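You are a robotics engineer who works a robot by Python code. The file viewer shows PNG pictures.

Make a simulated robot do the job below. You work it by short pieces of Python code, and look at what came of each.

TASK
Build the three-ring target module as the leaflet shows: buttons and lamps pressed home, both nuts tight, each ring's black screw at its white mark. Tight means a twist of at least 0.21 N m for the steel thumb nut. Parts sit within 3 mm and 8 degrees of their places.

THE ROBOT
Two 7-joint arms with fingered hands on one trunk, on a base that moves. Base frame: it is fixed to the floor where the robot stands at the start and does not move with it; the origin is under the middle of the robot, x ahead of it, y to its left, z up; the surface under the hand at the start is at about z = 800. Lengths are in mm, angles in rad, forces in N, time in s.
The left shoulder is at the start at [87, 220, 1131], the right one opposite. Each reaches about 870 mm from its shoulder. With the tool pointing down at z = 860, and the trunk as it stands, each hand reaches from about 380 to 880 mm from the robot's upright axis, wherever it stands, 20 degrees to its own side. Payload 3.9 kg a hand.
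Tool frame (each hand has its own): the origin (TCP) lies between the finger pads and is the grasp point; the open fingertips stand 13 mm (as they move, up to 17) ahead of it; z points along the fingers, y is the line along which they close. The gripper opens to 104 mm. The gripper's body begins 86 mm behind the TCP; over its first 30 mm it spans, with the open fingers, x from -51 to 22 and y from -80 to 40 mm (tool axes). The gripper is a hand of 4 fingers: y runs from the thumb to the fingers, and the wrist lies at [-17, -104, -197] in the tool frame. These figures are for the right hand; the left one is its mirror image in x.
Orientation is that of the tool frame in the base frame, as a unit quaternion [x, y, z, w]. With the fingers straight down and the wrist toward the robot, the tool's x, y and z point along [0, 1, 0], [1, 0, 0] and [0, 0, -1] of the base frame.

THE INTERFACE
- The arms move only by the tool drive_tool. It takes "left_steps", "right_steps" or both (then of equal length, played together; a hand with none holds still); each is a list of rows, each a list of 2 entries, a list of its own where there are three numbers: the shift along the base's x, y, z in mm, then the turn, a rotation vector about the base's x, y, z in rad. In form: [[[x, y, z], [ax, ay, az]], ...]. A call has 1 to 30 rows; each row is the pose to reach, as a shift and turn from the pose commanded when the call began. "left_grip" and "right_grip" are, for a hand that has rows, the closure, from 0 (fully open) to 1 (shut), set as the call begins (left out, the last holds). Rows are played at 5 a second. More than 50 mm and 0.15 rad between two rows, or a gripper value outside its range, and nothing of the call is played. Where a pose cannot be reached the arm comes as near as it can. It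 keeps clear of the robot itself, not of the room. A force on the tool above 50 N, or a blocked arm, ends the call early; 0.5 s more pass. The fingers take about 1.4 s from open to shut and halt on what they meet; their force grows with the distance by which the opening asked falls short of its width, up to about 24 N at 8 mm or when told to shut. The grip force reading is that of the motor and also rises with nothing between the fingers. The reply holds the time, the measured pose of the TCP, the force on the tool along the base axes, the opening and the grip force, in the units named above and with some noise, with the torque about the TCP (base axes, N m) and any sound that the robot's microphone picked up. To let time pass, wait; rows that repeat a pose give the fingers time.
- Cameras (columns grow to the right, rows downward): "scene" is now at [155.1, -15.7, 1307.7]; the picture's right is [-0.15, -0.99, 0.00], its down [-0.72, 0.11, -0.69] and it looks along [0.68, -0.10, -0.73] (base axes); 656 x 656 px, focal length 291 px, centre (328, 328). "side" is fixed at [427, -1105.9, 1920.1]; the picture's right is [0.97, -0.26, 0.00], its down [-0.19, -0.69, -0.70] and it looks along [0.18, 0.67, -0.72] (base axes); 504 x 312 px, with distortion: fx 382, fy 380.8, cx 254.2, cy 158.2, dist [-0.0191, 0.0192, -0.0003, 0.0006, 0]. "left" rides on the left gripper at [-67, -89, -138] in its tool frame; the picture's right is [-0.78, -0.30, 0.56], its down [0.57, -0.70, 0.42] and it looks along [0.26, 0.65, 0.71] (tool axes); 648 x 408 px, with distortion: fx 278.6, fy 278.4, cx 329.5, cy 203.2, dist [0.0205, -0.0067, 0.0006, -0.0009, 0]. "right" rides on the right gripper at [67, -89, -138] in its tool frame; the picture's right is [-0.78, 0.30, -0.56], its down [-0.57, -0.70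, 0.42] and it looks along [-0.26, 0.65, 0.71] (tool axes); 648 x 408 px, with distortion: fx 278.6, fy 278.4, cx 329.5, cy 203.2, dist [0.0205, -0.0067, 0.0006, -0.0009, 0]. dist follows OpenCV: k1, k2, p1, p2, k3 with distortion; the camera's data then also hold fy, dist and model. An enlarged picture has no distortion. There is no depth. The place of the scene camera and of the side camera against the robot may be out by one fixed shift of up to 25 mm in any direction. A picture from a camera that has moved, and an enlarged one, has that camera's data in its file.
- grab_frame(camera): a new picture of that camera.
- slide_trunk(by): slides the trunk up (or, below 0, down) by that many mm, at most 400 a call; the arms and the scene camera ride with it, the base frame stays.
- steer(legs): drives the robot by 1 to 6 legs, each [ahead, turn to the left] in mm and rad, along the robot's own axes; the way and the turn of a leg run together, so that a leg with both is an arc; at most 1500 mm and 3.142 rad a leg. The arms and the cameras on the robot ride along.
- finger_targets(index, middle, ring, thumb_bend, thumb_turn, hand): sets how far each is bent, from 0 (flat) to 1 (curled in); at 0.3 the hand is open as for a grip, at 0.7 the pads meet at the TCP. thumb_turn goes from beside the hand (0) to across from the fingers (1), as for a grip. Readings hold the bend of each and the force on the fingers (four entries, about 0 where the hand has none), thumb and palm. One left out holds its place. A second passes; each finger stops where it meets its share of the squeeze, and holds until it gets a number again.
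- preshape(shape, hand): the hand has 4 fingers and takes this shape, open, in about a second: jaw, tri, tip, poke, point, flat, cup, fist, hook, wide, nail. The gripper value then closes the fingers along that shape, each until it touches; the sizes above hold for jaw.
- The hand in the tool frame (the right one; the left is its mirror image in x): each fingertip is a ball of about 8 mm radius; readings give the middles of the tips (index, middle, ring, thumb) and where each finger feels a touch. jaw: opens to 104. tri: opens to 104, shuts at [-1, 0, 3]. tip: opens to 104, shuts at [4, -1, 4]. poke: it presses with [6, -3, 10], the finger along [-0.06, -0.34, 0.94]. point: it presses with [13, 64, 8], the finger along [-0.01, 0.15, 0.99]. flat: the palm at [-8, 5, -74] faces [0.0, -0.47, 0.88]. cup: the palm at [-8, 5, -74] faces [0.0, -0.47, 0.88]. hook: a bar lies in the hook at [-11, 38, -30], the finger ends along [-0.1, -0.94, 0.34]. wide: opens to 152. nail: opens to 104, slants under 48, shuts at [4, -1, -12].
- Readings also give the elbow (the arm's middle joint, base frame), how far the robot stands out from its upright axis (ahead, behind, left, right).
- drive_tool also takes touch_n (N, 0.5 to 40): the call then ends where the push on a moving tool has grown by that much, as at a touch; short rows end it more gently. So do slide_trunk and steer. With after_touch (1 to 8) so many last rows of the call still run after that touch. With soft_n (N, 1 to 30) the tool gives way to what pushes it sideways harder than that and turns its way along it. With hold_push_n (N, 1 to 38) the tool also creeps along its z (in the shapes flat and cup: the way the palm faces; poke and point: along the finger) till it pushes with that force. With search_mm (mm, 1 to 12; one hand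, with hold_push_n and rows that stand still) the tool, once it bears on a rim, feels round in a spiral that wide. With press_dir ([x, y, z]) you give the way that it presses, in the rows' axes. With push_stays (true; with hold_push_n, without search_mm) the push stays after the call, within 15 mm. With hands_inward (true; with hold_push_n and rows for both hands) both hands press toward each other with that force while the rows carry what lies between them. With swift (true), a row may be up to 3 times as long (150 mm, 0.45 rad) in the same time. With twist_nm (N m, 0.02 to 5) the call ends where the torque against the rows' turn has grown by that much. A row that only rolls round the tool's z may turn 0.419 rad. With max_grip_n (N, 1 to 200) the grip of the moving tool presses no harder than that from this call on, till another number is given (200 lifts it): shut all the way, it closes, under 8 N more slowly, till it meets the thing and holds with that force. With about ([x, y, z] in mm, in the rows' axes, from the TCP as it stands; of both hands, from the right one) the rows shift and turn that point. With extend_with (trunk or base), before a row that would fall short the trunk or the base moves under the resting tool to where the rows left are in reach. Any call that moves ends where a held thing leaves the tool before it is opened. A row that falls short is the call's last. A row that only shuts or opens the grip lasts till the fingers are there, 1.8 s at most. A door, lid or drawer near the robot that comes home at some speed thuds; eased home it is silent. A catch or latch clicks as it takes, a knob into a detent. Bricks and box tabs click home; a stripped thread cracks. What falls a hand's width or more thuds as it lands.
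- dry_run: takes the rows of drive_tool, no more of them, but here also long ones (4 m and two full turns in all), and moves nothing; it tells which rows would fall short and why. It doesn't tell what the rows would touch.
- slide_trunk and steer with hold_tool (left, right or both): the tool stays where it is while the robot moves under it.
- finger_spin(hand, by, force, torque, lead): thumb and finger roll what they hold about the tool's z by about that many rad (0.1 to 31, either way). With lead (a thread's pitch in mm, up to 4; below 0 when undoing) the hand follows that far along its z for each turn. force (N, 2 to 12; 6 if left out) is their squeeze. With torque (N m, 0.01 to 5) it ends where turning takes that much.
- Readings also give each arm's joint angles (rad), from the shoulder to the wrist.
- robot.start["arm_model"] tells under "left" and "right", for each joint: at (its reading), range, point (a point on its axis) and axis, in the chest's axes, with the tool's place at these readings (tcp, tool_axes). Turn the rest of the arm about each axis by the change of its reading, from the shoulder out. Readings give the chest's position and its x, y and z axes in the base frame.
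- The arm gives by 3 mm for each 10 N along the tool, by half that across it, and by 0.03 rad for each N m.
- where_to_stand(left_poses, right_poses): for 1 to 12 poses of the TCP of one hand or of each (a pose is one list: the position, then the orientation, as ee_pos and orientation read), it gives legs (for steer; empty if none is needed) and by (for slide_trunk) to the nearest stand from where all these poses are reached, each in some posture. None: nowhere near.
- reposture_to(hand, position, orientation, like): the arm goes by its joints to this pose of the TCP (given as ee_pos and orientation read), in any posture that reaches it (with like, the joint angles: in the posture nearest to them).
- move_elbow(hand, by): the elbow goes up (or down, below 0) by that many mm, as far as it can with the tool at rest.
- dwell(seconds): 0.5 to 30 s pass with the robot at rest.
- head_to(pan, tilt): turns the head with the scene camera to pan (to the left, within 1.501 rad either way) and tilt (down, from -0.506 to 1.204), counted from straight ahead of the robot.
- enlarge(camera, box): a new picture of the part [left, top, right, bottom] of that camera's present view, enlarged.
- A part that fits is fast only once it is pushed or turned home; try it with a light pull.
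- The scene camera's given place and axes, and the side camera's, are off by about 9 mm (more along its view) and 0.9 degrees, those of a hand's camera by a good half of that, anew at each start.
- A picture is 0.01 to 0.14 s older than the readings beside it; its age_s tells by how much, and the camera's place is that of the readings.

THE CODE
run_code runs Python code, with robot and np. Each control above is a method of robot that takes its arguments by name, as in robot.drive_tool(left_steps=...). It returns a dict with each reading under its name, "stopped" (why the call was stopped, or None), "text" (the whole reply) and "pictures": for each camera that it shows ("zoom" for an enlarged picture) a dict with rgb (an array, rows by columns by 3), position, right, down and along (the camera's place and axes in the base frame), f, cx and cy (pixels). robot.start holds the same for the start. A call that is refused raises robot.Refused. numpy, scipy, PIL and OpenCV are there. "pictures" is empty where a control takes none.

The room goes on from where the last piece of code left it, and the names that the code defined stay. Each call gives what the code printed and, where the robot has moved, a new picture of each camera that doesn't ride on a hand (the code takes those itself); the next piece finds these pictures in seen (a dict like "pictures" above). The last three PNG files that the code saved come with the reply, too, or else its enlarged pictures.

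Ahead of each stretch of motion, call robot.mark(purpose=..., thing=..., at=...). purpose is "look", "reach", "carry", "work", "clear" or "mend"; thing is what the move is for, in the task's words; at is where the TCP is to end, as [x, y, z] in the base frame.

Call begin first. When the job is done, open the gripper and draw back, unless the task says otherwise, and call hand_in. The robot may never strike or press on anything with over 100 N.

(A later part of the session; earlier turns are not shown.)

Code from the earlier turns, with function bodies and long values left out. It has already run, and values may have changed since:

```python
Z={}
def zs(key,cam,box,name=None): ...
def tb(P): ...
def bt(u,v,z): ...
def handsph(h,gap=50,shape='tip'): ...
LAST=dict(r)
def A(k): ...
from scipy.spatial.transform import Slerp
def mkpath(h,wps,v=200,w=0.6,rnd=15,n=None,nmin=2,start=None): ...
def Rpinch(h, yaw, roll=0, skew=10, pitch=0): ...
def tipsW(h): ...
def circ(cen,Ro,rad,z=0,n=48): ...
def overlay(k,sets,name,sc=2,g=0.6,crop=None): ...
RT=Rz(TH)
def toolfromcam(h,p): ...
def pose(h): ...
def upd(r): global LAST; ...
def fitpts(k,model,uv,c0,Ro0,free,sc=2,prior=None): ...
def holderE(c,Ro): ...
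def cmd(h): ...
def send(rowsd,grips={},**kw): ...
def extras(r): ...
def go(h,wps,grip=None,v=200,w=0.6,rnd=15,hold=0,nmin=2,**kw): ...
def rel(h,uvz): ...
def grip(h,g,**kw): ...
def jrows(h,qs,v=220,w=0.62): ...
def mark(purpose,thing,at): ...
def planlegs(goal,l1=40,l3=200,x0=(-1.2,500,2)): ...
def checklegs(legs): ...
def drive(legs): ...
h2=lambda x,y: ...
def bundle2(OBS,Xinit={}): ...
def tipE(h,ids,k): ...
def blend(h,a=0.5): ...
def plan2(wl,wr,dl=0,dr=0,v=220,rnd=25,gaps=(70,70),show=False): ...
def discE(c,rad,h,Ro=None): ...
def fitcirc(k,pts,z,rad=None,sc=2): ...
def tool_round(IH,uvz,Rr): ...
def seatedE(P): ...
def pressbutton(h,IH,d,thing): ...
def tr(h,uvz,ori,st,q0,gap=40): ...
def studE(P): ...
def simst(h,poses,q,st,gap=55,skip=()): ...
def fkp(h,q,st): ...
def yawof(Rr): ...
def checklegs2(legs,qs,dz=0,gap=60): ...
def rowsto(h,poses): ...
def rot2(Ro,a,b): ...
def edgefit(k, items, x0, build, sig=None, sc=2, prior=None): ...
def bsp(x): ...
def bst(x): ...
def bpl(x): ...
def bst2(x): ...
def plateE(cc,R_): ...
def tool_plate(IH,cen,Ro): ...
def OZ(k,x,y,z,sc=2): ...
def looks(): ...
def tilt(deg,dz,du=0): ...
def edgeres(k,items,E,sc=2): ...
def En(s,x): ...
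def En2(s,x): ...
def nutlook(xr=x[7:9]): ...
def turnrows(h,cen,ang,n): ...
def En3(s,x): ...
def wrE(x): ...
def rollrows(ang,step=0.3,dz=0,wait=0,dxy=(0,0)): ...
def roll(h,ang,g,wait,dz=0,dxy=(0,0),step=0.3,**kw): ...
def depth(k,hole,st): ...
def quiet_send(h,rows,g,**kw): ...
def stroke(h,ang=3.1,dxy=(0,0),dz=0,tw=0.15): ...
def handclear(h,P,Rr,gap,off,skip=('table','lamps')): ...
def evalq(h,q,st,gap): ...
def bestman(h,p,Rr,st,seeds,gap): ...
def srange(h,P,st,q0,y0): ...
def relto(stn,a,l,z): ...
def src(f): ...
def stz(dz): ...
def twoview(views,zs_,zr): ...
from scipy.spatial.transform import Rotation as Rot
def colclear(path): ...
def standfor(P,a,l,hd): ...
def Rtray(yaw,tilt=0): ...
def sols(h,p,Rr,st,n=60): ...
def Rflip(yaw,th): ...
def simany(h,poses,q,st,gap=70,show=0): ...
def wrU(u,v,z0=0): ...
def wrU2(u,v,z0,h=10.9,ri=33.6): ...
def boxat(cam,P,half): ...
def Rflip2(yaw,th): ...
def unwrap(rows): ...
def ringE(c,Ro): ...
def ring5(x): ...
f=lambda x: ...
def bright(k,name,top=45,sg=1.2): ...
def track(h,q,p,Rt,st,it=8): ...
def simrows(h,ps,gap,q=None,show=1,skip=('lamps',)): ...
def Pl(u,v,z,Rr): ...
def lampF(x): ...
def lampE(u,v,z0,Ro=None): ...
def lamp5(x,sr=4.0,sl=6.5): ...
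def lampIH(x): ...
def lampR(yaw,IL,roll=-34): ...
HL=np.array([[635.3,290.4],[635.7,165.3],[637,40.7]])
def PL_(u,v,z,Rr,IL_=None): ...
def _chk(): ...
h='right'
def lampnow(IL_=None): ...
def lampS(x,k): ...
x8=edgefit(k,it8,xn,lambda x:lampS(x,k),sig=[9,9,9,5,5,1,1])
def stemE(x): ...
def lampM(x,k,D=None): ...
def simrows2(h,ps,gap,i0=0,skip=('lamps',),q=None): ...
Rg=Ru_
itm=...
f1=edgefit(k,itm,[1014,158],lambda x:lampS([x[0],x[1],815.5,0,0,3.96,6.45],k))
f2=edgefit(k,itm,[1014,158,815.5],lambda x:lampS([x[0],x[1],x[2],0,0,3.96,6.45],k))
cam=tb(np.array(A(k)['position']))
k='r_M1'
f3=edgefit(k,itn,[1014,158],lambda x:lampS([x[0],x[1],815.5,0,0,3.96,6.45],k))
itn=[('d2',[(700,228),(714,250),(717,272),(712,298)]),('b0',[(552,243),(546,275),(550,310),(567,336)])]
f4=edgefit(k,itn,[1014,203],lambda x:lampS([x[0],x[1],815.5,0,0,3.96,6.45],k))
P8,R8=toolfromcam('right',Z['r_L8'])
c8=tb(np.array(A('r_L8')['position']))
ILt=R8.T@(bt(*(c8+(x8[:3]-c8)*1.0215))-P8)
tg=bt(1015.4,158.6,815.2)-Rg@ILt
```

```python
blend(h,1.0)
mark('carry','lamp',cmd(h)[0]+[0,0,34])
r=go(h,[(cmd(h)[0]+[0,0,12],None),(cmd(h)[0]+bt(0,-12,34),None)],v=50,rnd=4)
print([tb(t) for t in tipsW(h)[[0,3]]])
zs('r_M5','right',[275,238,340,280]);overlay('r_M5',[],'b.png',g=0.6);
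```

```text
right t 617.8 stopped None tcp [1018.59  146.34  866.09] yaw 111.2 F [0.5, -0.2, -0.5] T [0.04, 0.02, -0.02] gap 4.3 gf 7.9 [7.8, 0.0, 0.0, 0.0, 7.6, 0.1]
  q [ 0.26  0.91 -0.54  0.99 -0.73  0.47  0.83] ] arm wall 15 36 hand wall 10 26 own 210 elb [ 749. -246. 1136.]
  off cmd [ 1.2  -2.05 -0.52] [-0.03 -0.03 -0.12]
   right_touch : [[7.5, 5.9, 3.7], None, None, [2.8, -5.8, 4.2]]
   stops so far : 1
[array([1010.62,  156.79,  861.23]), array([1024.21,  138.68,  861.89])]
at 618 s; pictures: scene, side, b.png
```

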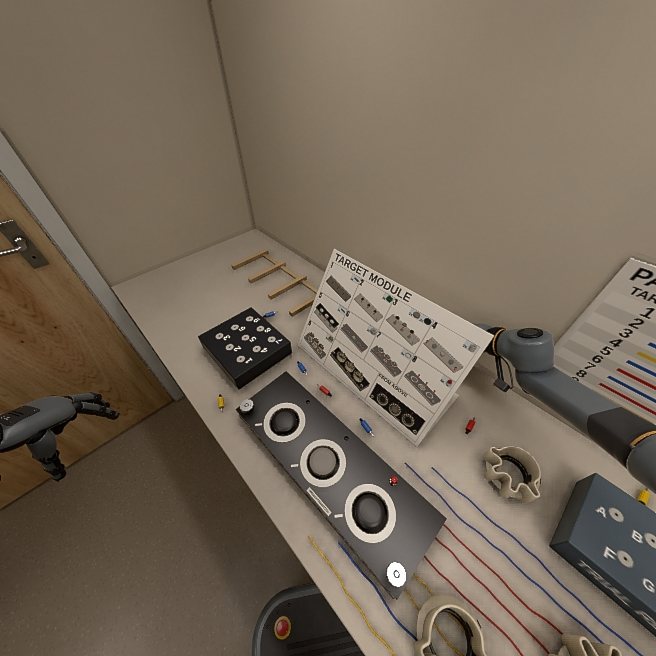

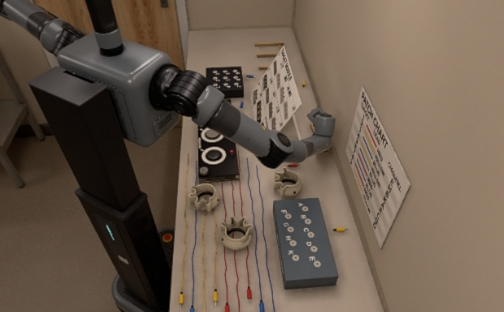

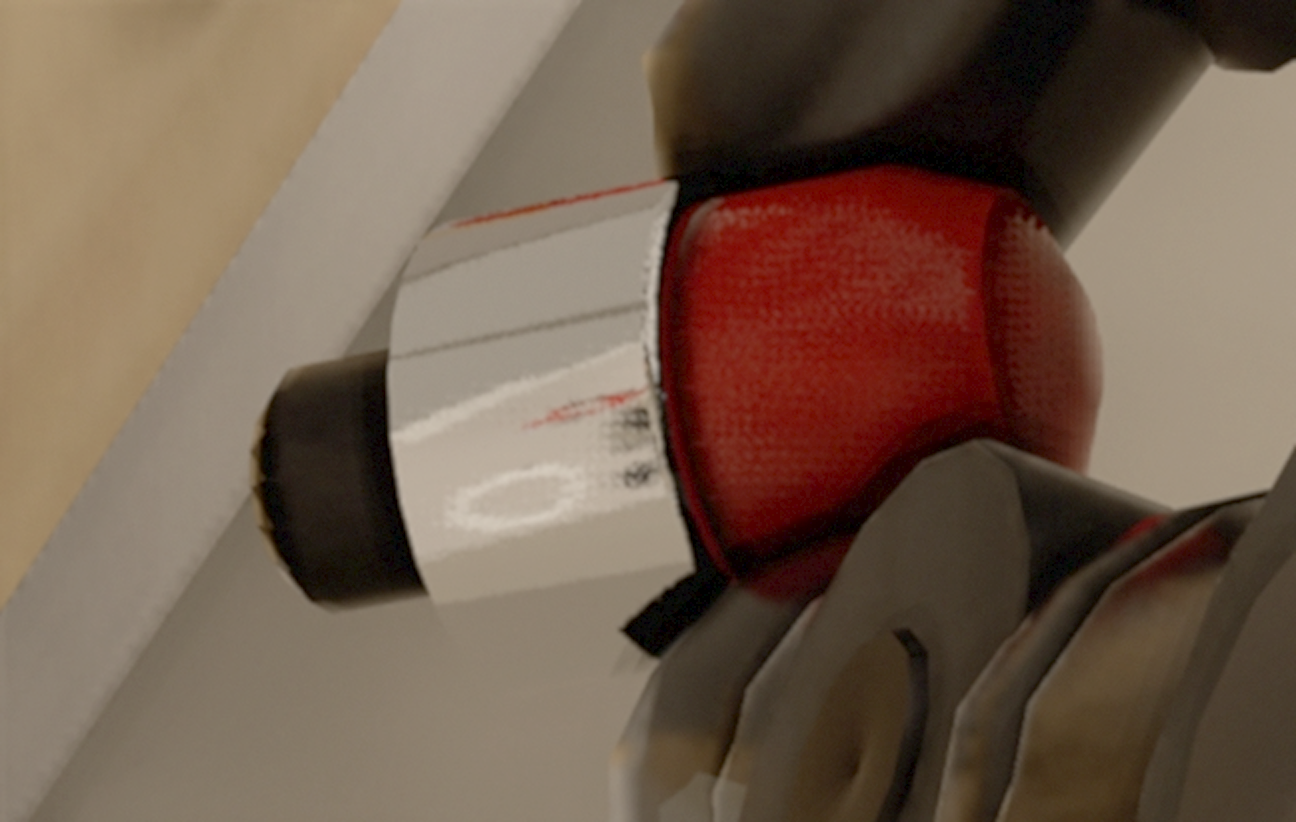

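```python
k='r_M5'
itm=[('b0',[(440,226),(405,270),(390,340),(390,420),(402,510),(428,595)]),('s',[(292,368),(266,410),(260,460),(268,520),(292,575),(325,606)]),('d2',[(1050,232),(1085,290),(1103,370),(1098,430),(1088,470)]),('bp',[(460,220),(560,200),(670,178)]),('sp',[(300,366),(385,349)]),('sm',[(340,608),(425,595)])]
x0=np.r_[1017,144,850,0,0,3.96,6.45]
xm=edgefit(k,itm,x0,lambda x:lampS(x,k),sig=[9,9,9,5,5,.003,.003]);print(xm)
def lampcorr(x,k,s=1.0215,bias=4.4):
    cam=tb(np.array(A(k)['position']));l=x[:3]-cam;d=l[:2]/np.linalg.norm(l[:2])
    y=x.copy();y[:3]=cam+l*s;lean=np.array([x[4],-x[3]])+d*bias;y[3],y[4]=-lean[1],lean[0];return y
ym=lampcorr(xm,k);print(ym);IL=lampIH(ym);print(IL[0],IL[1][:,2],ILt)
overlay(k,[list(lampS(xm,k).values())],'a.png',g=0.6)
p_,R_=pose(h);print('touch',np.mean([tb(p_+R_@np.array(t)) for t in LAST['right_touch'] if t is not None],0))
RL2=lampR(125,IL);print(np.degrees(tb(Rot.from_matrix(RL2@Rpinch('right',125,-34).T).as_rotvec())))
HL[2]=[636.5,41.0];HL[1]=[635.4,165.7]
tg=PL_(*HL[1],852,RL2);Rm=Slerp([0,1],Rot.from_matrix([Rg,RL2]))(0.6).as_matrix()
wps=[(Pl(1013,80,870,Rg),Rg),(Pl(1003,-10,897,Rg),Rg),(Pl(900,-75,935,Rg),Rg),(Pl(735,-70,927,Rm),Rm),(PL_(650,40,900,RL2),RL2),(PL_(*(HL[1]+[2,-12]),872,RL2),RL2),(tg,RL2)]
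rows,ps=mkpath(h,wps,220,0.8,20,start=cmd(h));print(len(rows),simrows2(h,ps,12))
print(robot.dry_run(right_steps=rows)['text'][:60])
```

```text
rms px 2.74
[1014.07  141.19  850.59   -0.5    -4.57    3.96    6.45]
[1015.88  144.15  849.     -4.25   -2.28    3.96    6.45]
[12.32 -4.22 11.61] [-0.55  0.27 -0.79] [10.51 -3.72 13.2 ]
touch [1016.38  146.77  860.01]
[9.38 3.45 0.  ]
19 (array([-0.14,  0.86, -0.89,  1.96, -0.76, -0.34,  0.66]), (28, 'top', 26, 18), array([ 675., -332., 1106.]))
every row is in reach
right fingertips at the last pose, as
at 618 s; pictures: scene, side, a.png
```

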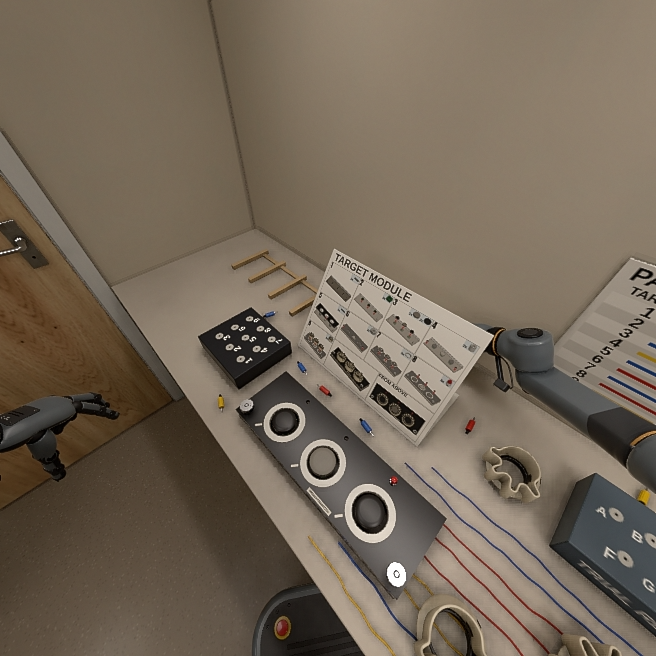

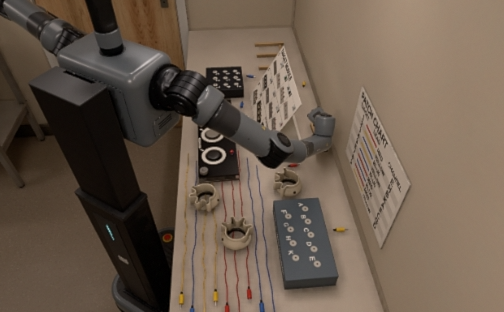

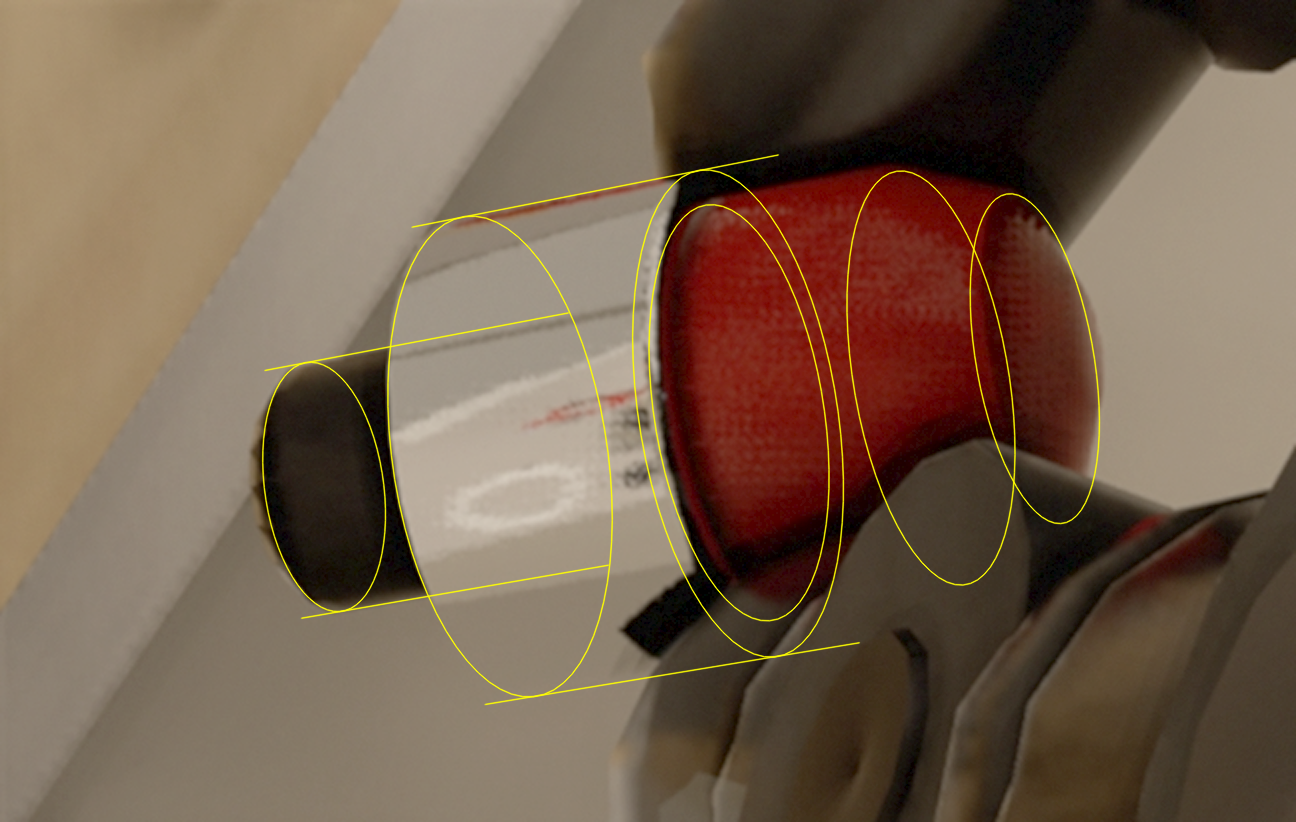

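```python
a1=np.array([-0.53,0.2,-0.83]);a2=IL[1][:,2];am=0.6*a2+0.4*a1/np.linalg.norm(a1);am/=np.linalg.norm(am)
RL2=lampR(130,(IL[0],np.c_[am,am,am]));print(np.degrees(tb(Rot.from_matrix(RL2@Rpinch('right',130,-34).T).as_rotvec())))
tg=PL_(*HL[1],851,RL2);Rm=Slerp([0,1],Rot.from_matrix([Rg,RL2]))(0.6).as_matrix()
wps=[(Pl(1013,80,870,Rg),Rg),(Pl(1003,-10,897,Rg),Rg),(Pl(900,-75,935,Rg),Rg),(Pl(735,-70,927,Rm),Rm),(PL_(650,40,902,RL2),RL2),(PL_(*(HL[1]+[2,-12]),872,RL2),RL2),(tg,RL2)]
rows,ps=mkpath(h,wps,220,0.8,20,start=cmd(h));q,m,el=simrows2(h,ps,12);print(len(rows),q,m,el)
# clearance of the hand to the lamp already fitted
def lampclear(ps,gap,LS):
    H=handsph('right',gap);o=[]
    for p_,R_ in ps:
        P=tb(H[:,:3]@R_.T+p_)
        for L in LS: o.append((np.linalg.norm(np.c_[P[:,:2]-L,np.maximum(P[:,2]-851,0)],axis=1)-H[:,3]-8).min())
    return round(min(o),1)
print(lampclear(ps+[(tg-[0,0,12],RL2)],12,[HL[2]]))
if m[0]>20 and lampclear(ps+[(tg-[0,0,12],RL2)],12,[HL[2]])>8:
    mark('carry','lamp',tg);r=send({h:rows})
    zs('r_M6','right',[275,238,340,280]);overlay('r_M6',[],'a.png',g=0.45)
```

```text
[7.23 4.14 0.  ]
19 [-0.01  0.97 -1.    1.96 -0.73 -0.31  0.73] (28, 'btn', 29, 18) [ 712. -317. 1128.]
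49.0
right t 622.0 stopped None tcp [637.41 166.99 869.71] yaw 121.6 F [0.1, -0.2, 0.6] T [0.02, 0.0, 0.0] gap 2.7 gf 8.2 [8.2, 0.0, 0.0, 0.0, 8.3, 0.0]
  q [-0.04  0.96 -0.97  1.97 -0.72 -0.3   0.69] rm top 12 64 hand top 10 23 own 139 elb [ 705. -322. 1125.]
  off cmd [-1.11 -0.81  1.67] [ 0.3  -0.13 -0.17]
   right_touch : [[7.5, 6.1, 4.4], None, None, [3.9, -5.2, 2.8]]
   stops so far : 1
at 622 s; pictures: scene, side, a.png
```

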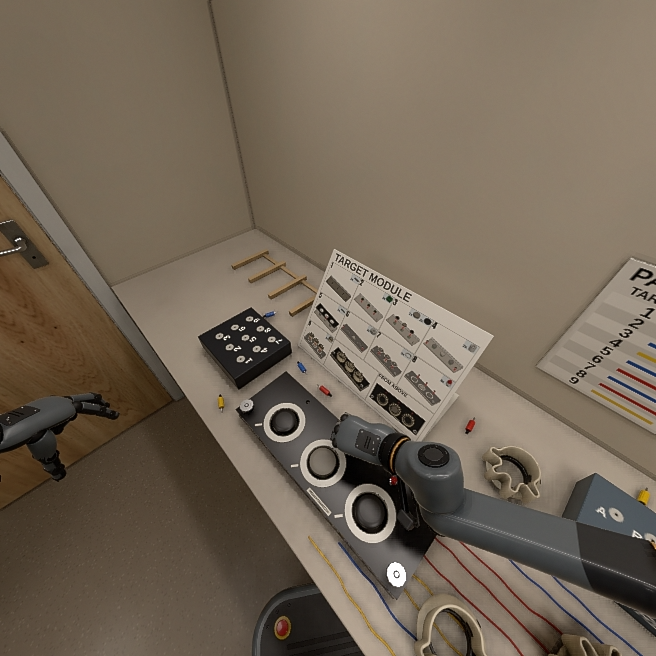

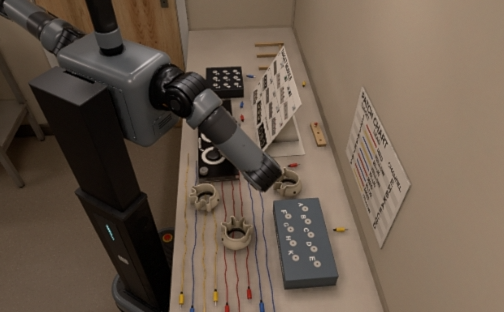

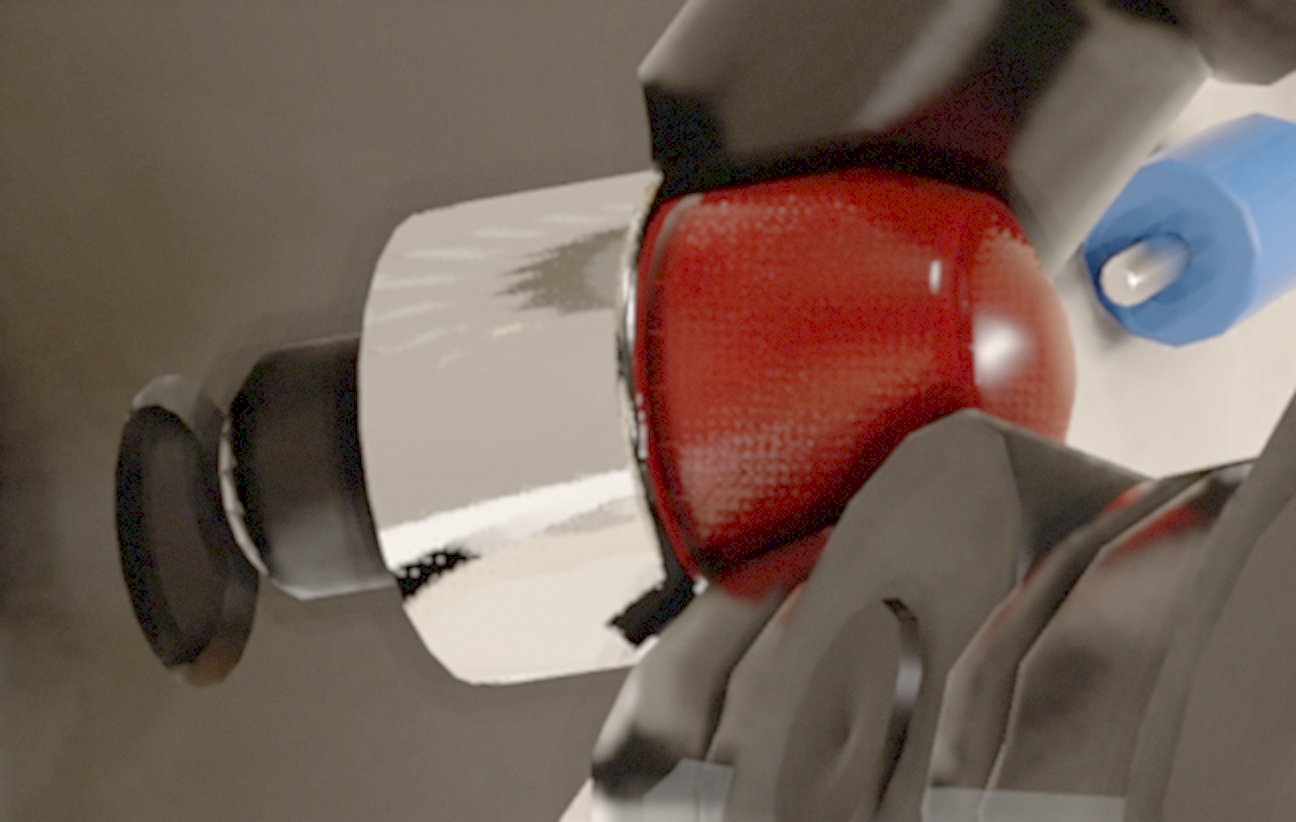

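```python
k='r_M6'
hp=[(170,375),(200,386),(222,415),(256,570),(252,620),(235,667),(205,686),(172,670),(137,620),(118,560),(114,500),(120,440),(140,392)]
xh=edgefit(k,[('h',hp)],[*HL[1],5],lambda x:dict(h=circ(bt(x[0],x[1],839.5),RT,x[2],0,64)));print('hole',xh)
itm=[('b0',[(412,214),(380,255),(362,330),(361,400),(374,500),(402,595),(440,660),(475,684)]),('s',[(265,354),(238,395),(231,450),(240,510),(268,572),(300,598)]),('d2',[(1030,235),(1060,290),(1076,370),(1072,420)]),('bp',[(430,209),(540,190),(645,172)]),('bm',[(500,683),(570,673),(625,665)]),('sp',[(280,349),(355,335)]),('sm',[(315,597),(392,587)])]
x0=np.r_[HL[1],853,0,0,3.96,6.45]
xm=edgefit(k,itm,x0,lambda x:lampS(x,k),sig=[9,9,9,5,5,.003,.003]);print(xm)
ym=lampcorr(xm,k);print(ym)
cam=tb(np.array(A(k)['position']));sb=cam+(stemE(xm)-cam)*1.0215;print('stem',sb,'corr',xh[:2]-sb[:2],cam)
overlay(k,[list(lampS(xm,k).values()),[circ(bt(xh[0],xh[1],839.5),RT,xh[2],0,64)]],'a.png',g=0.5)
p_,R_=pose(h);print('touch',np.mean([tb(p_+R_@np.array(t)) for t in LAST['right_touch'] if t is not None],0),[tb(t) for t in tipsW(h)[[0,3]]])
```

```text
rms px 1.23
hole [636.12 167.85   5.15]
rms px 2.37
[632.42 161.01 853.65   2.51  -0.81   3.96   6.45]
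[633.56 164.3  852.12  -1.65   0.64   3.96   6.45]
stem [633.66 164.59 845.53] corr [2.47 3.26] [579.3    7.99 924.98]
touch [634.09 167.23 863.82] [array([627.43, 175.95, 865.68]), array([643.74, 160.51, 864.64])]
at 622 s; pictures: a.png
```

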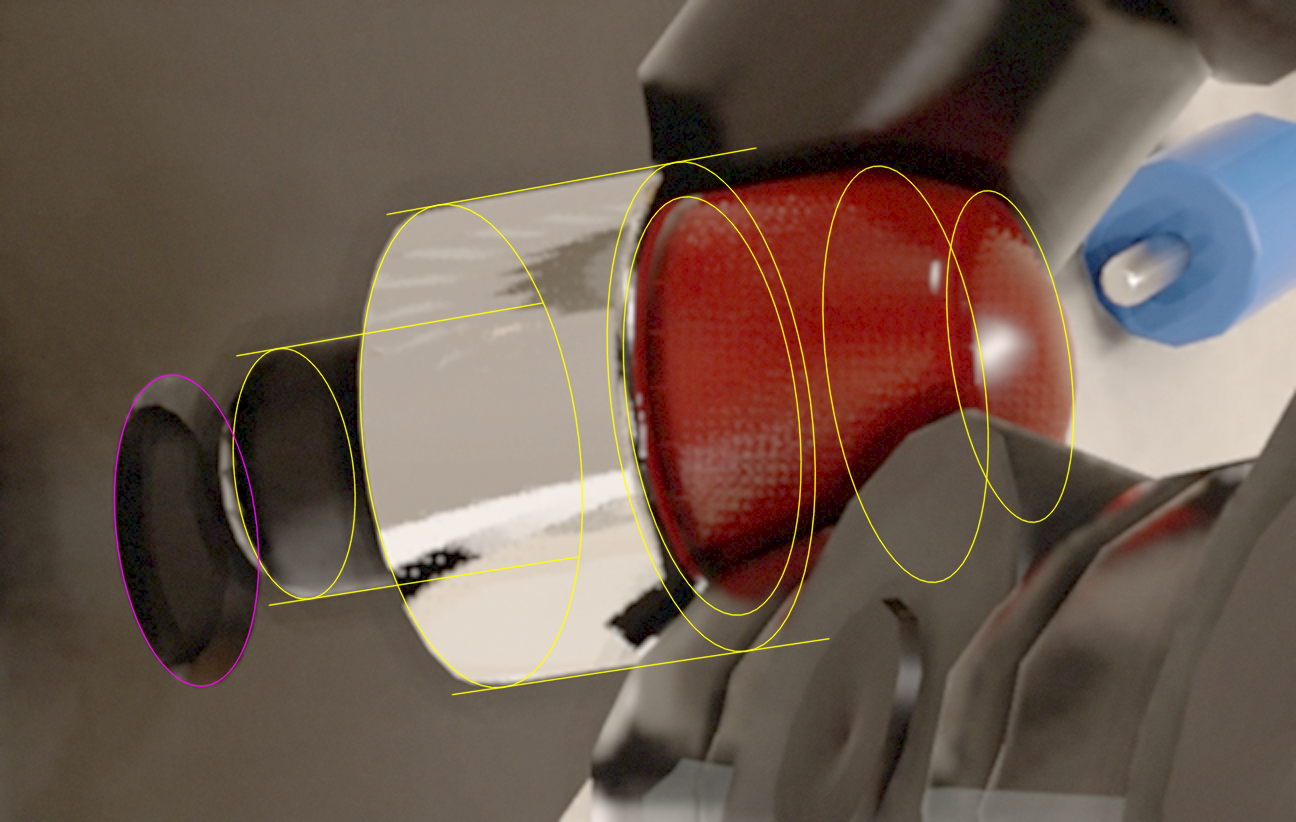

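```python
blend(h,0.5);p0_,R0_=cmd(h)
d_=bt(1.24*0.943+0.333*0.5,-1.24*0.333+0.943*0.5,0)
mark('carry','lamp',p0_+d_+[0,0,-11])
rows=[[list(d_*a+[0,0,-z]),[0,0,0]] for a,z in((0.8,1),(1,2.2),(1,3.4),(1,4.6),(1,5.8),(1,7),(1,8.2),(1,9.4))]
r=send({h:rows},touch_n=1.5)
zs('r_M7','right',[275,238,340,280]);overlay('r_M7',[],'a.png',g=0.38);
```

```text
right t 623.4 stopped stopped in row 5 (right hand): the force on the tool changed by as much as was asked; the commanded pose now lies on the row's line, as far along as the tool got tcp [640.65 166.89 862.7 ] yaw 121.5 F [-0.5, 0.0, -0.4] T [0.0, -0.01, -0.02] gap 2.7 gf 7.7 [8.5, 0.1, 0.0, 0.0, 8.2, 0.0]
  q [-0.05  0.95 -0.95  1.95 -0.73 -0.28  0.69] rm top 12 60 hand top 10 20 own 143 elb [ 702. -323. 1123.]
   right_touch : [[7.5, 6.1, 4.1], None, None, [3.5, -5.6, 3.2]]
   stops so far : 1
at 623 s; pictures: scene, side, a.png
```

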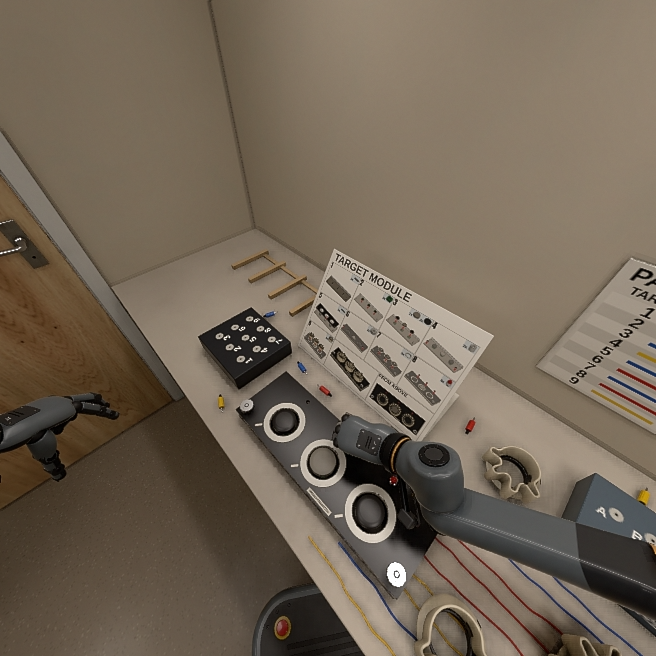

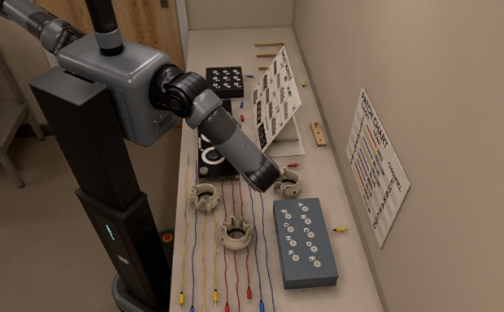

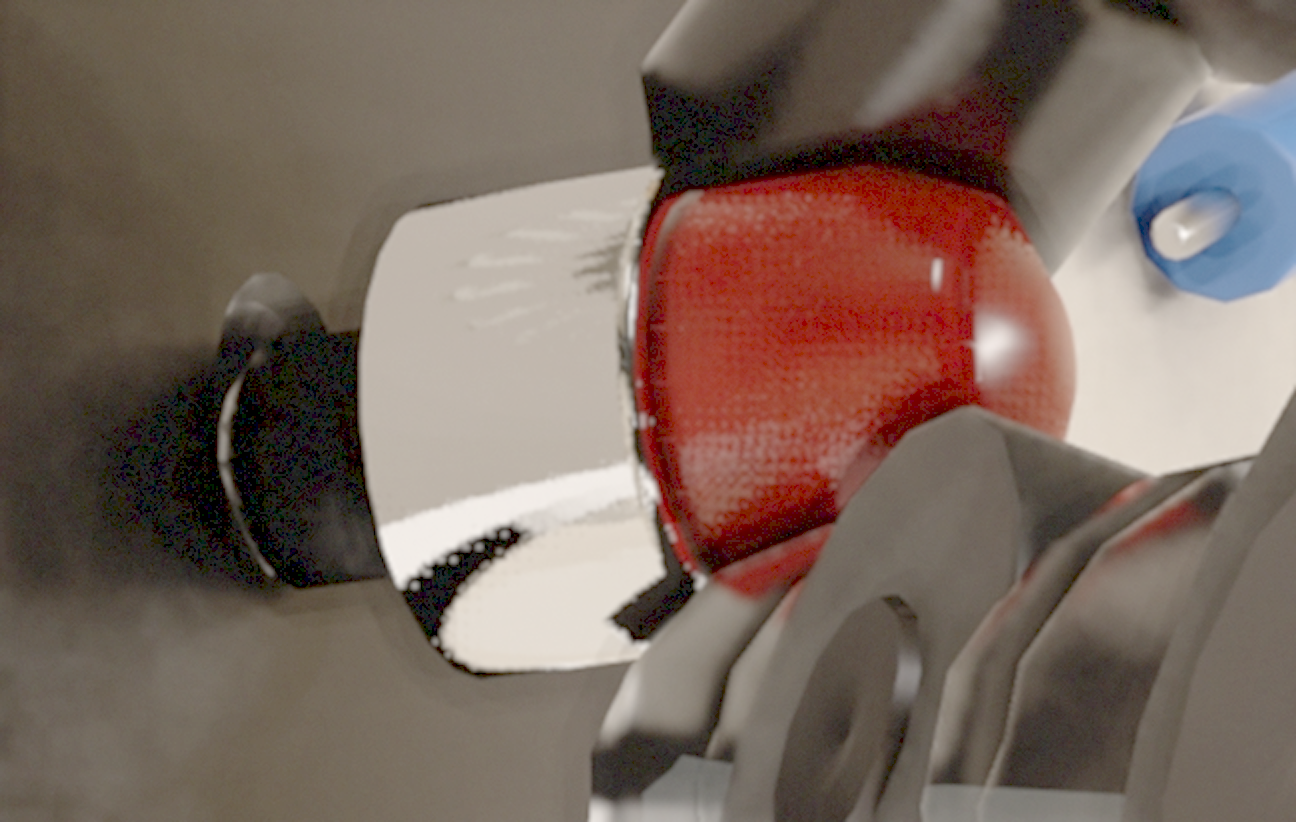

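```python
p0_,R0_=cmd(h)
d_=bt(-1.45*0.943,1.45*0.333,0)
mark('work','lamp',p0_+d_+[0,0,-7])
rows=[[list(d_*a+[0,0,-z]),[0,0,0]] for a,z in((1,-0.2),(1,0.3),(1,1.5),(1,3),(1,4.5),(1,6),(1,7.5),(1,8.5))]
r=send({h:rows},touch_n=6)
zs('r_M8','right',[275,238,340,280]);overlay('r_M8',[],'a.png',g=0.4);print([tb(t) for t in tipsW(h)[[0,3]]])
```

```text
right t 625.6 stopped stopped in row 8 (right hand): the force on the tool changed by as much as was asked; the commanded pose now lies on the row's line, as far along as the tool got tcp [637.53 167.34 861.69] yaw 121.5 F [0.9, -0.5, -0.2] T [0.03, -0.03, 0.0] gap 2.1 gf 8.3 [8.6, 0.0, 0.1, 0.0, 8.3, 0.0]
  q [-0.06  0.94 -0.95  1.94 -0.73 -0.28  0.69] rm top 12 56 hand top 10 16 own 142 elb [ 699. -323. 1121.]
   right_touch : [[8.4, 6.2, 3.7], None, None, [3.0, -4.9, 3.7]]
   stops so far : 1
[array([626.95, 175.73, 855.92]), array([643.84, 160.84, 856.62])]
at 626 s; pictures: scene, side, a.png
```

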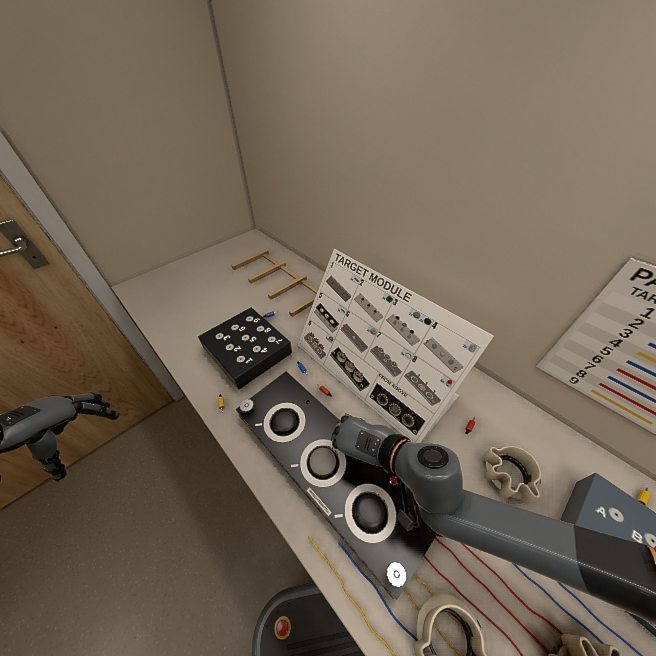

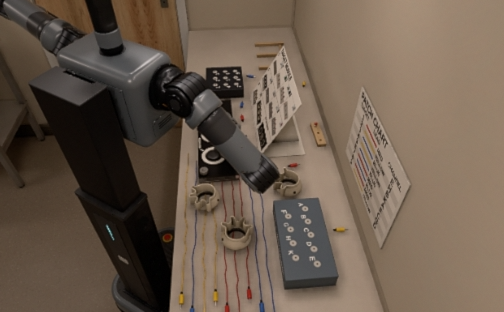

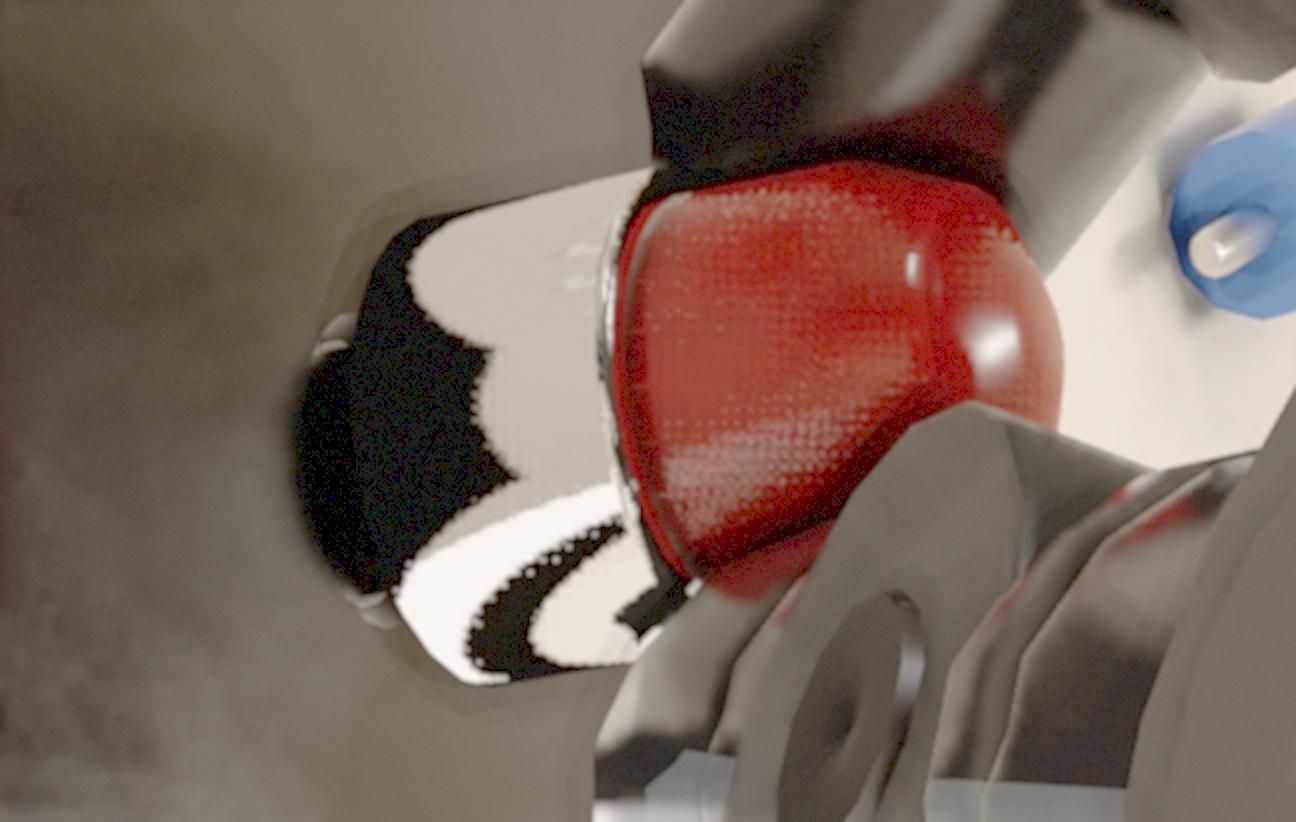

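```python
rows=[[[0,0,-z],[0,0,0]] for z in (1.5,3,4.5,5.7,6.7,7.7)]
r=send({h:rows},touch_n=11)
zs('r_M9','right',[275,238,340,280]);overlay('r_M9',[],'a.png',g=0.4);print([tb(t) for t in tipsW(h)[[0,3]]])
```

```text
right t 627.0 stopped None tcp [640.04 168.71 858.51] yaw 121.6 F [1.9, 0.6, 5.6] T [0.02, -0.02, -0.03] gap 2.1 gf 7.7 [9.5, 0.1, 0.0, 0.0, 9.2, 0.0]
  q [-0.07  0.92 -0.94  1.92 -0.75 -0.27  0.69] rm top 12 52 hand top 10 12 own 144 elb [ 695. -323. 1116.]
  off cmd [2.51 1.37 4.52] [ 0.08 -0.08  0.07]
   right_touch : [[8.5, 5.4, 3.2], None, None, [2.6, -4.3, 4.1]]
   heard : snap
   stops so far : 1
[array([629.45, 177.09, 852.74]), array([646.46, 161.39, 853.62])]
at 627 s; pictures: scene, side, a.png
```

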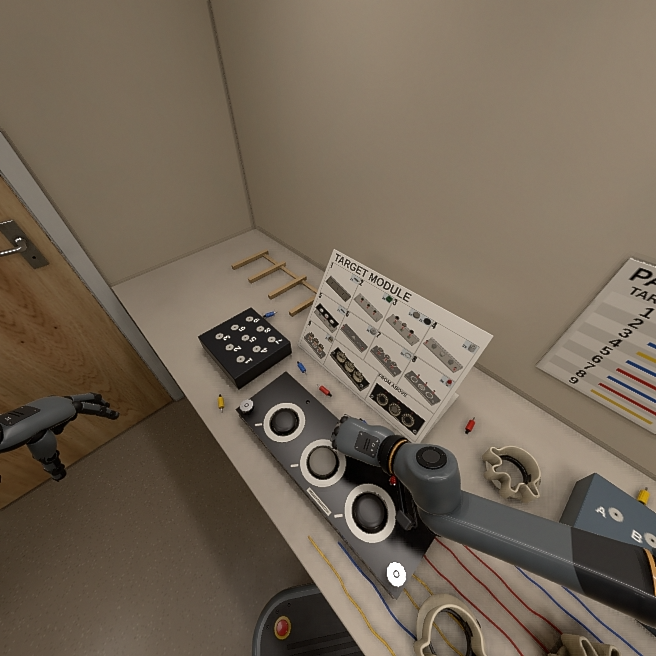

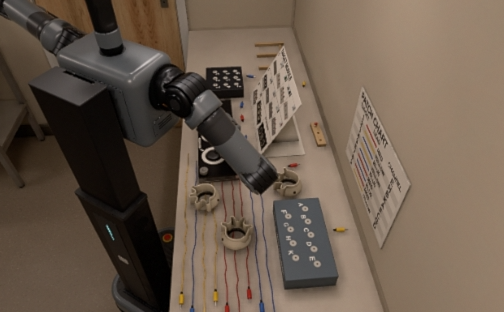

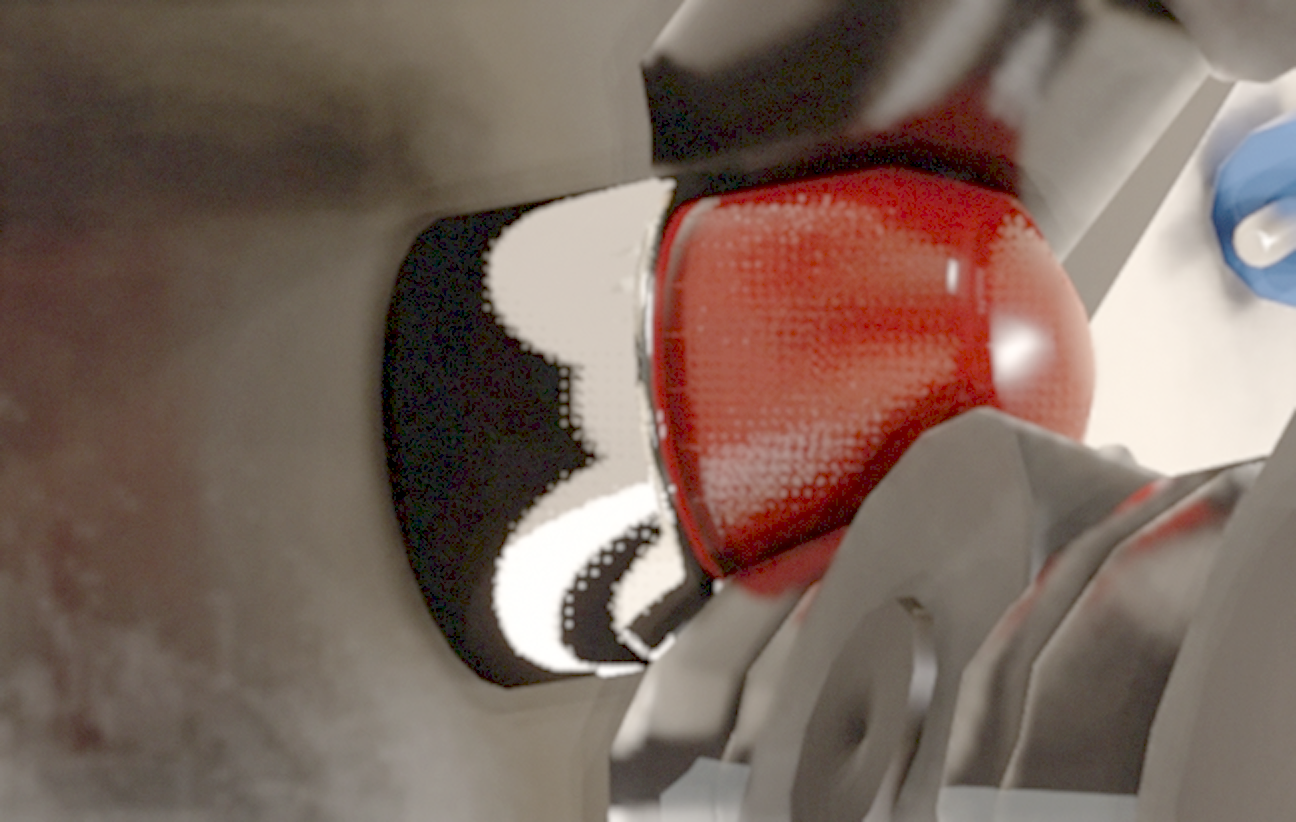

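```python
mark('clear','lamp',pose(h)[0]+[0,0,3])
r=send({h:[[[0,0,3],[0,0,0]],[[0,0,5.5],[0,0,0]]]},{h:0.76})
Rnow=cmd(h)[1];pc=cmd(h)[0]
t3=bt(1014.7,204.2,815.2)-Rg@ILt
wps=[(pc+[0,0,24],Rnow),(Pl(655,40,908,Rnow),Rnow),(Pl(735,-70,927,Rg),Rg),(Pl(900,-75,935,Rg),Rg),(Pl(1003,-10,897,Rg),Rg),(Pl(1013,110,868,Rg),Rg),(t3+[0,0,26],Rg)]
rows,ps=mkpath(h,wps,220,0.8,15,start=cmd(h))
print([tb(p_).round() for p_,_ in ps[:4]])
q,m,el=simrows2(h,ps,27,3);print(m,el,lampclear(ps[1:],27,HL[1:]))
if m[0]>20 and el[2]<1185:
    mark('reach','lamp',wps[-1][0]);r=send({h:rows})
    zs('r_N1','right',[258,236,323,278])
    overlay('r_N1',[list(lampE(1014.7,204.2,815.5).values())],'a.png',g=0.6)
    zs('sc_M10','scene',boxat('scene',bt(*HL[1],840),30));overlay('sc_M10',[],'c.png',g=0.6)
```

```text
right t 627.9 stopped None tcp [636.85 166.12 860.62] yaw 121.6 F [-0.1, 0.1, 0.0] T [-0.01, -0.01, 0.02] gap 6.3 gf 0.0 [0.0, 0.0, 0.0, 0.0, 0.1, 0.1]
  q [-0.06  0.93 -0.95  1.94 -0.74 -0.28  0.69] rm top 12 55 hand top 10 15 own 142 elb [ 698. -324. 1119.]
  off cmd [-0.69 -1.21  1.14] [-0.03  0.14  0.09]
   stops so far : 1
[array([638., 164., 874.]), array([641., 142., 889.]), array([647., 103., 899.]), array([653.,  63., 908.])]
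(30, 'wall', 33, 20) [ 749. -191. 1128.] 42.6
right t 632.9 stopped None tcp [1019.18  205.24  860.69] yaw 110.8 F [-0.5, 0.0, 0.5] T [0.01, 0.03, 0.02] gap 25.4 gf 0.1 [0.0, 0.0, 0.1, 0.0, 0.1, 0.0]
  q [ 0.44  0.8  -0.65  0.82 -0.72  0.45  0.83] ] arm wall 15 37 hand lamps 10 22 own 192 elb [ 753. -191. 1132.]
  off cmd [3.85 0.24 2.24] [-0.15  0.39 -0.09]
   stops so far : 1
scene [350.67 437.32]
at 633 s; pictures: scene, side, a.png, c.png
```

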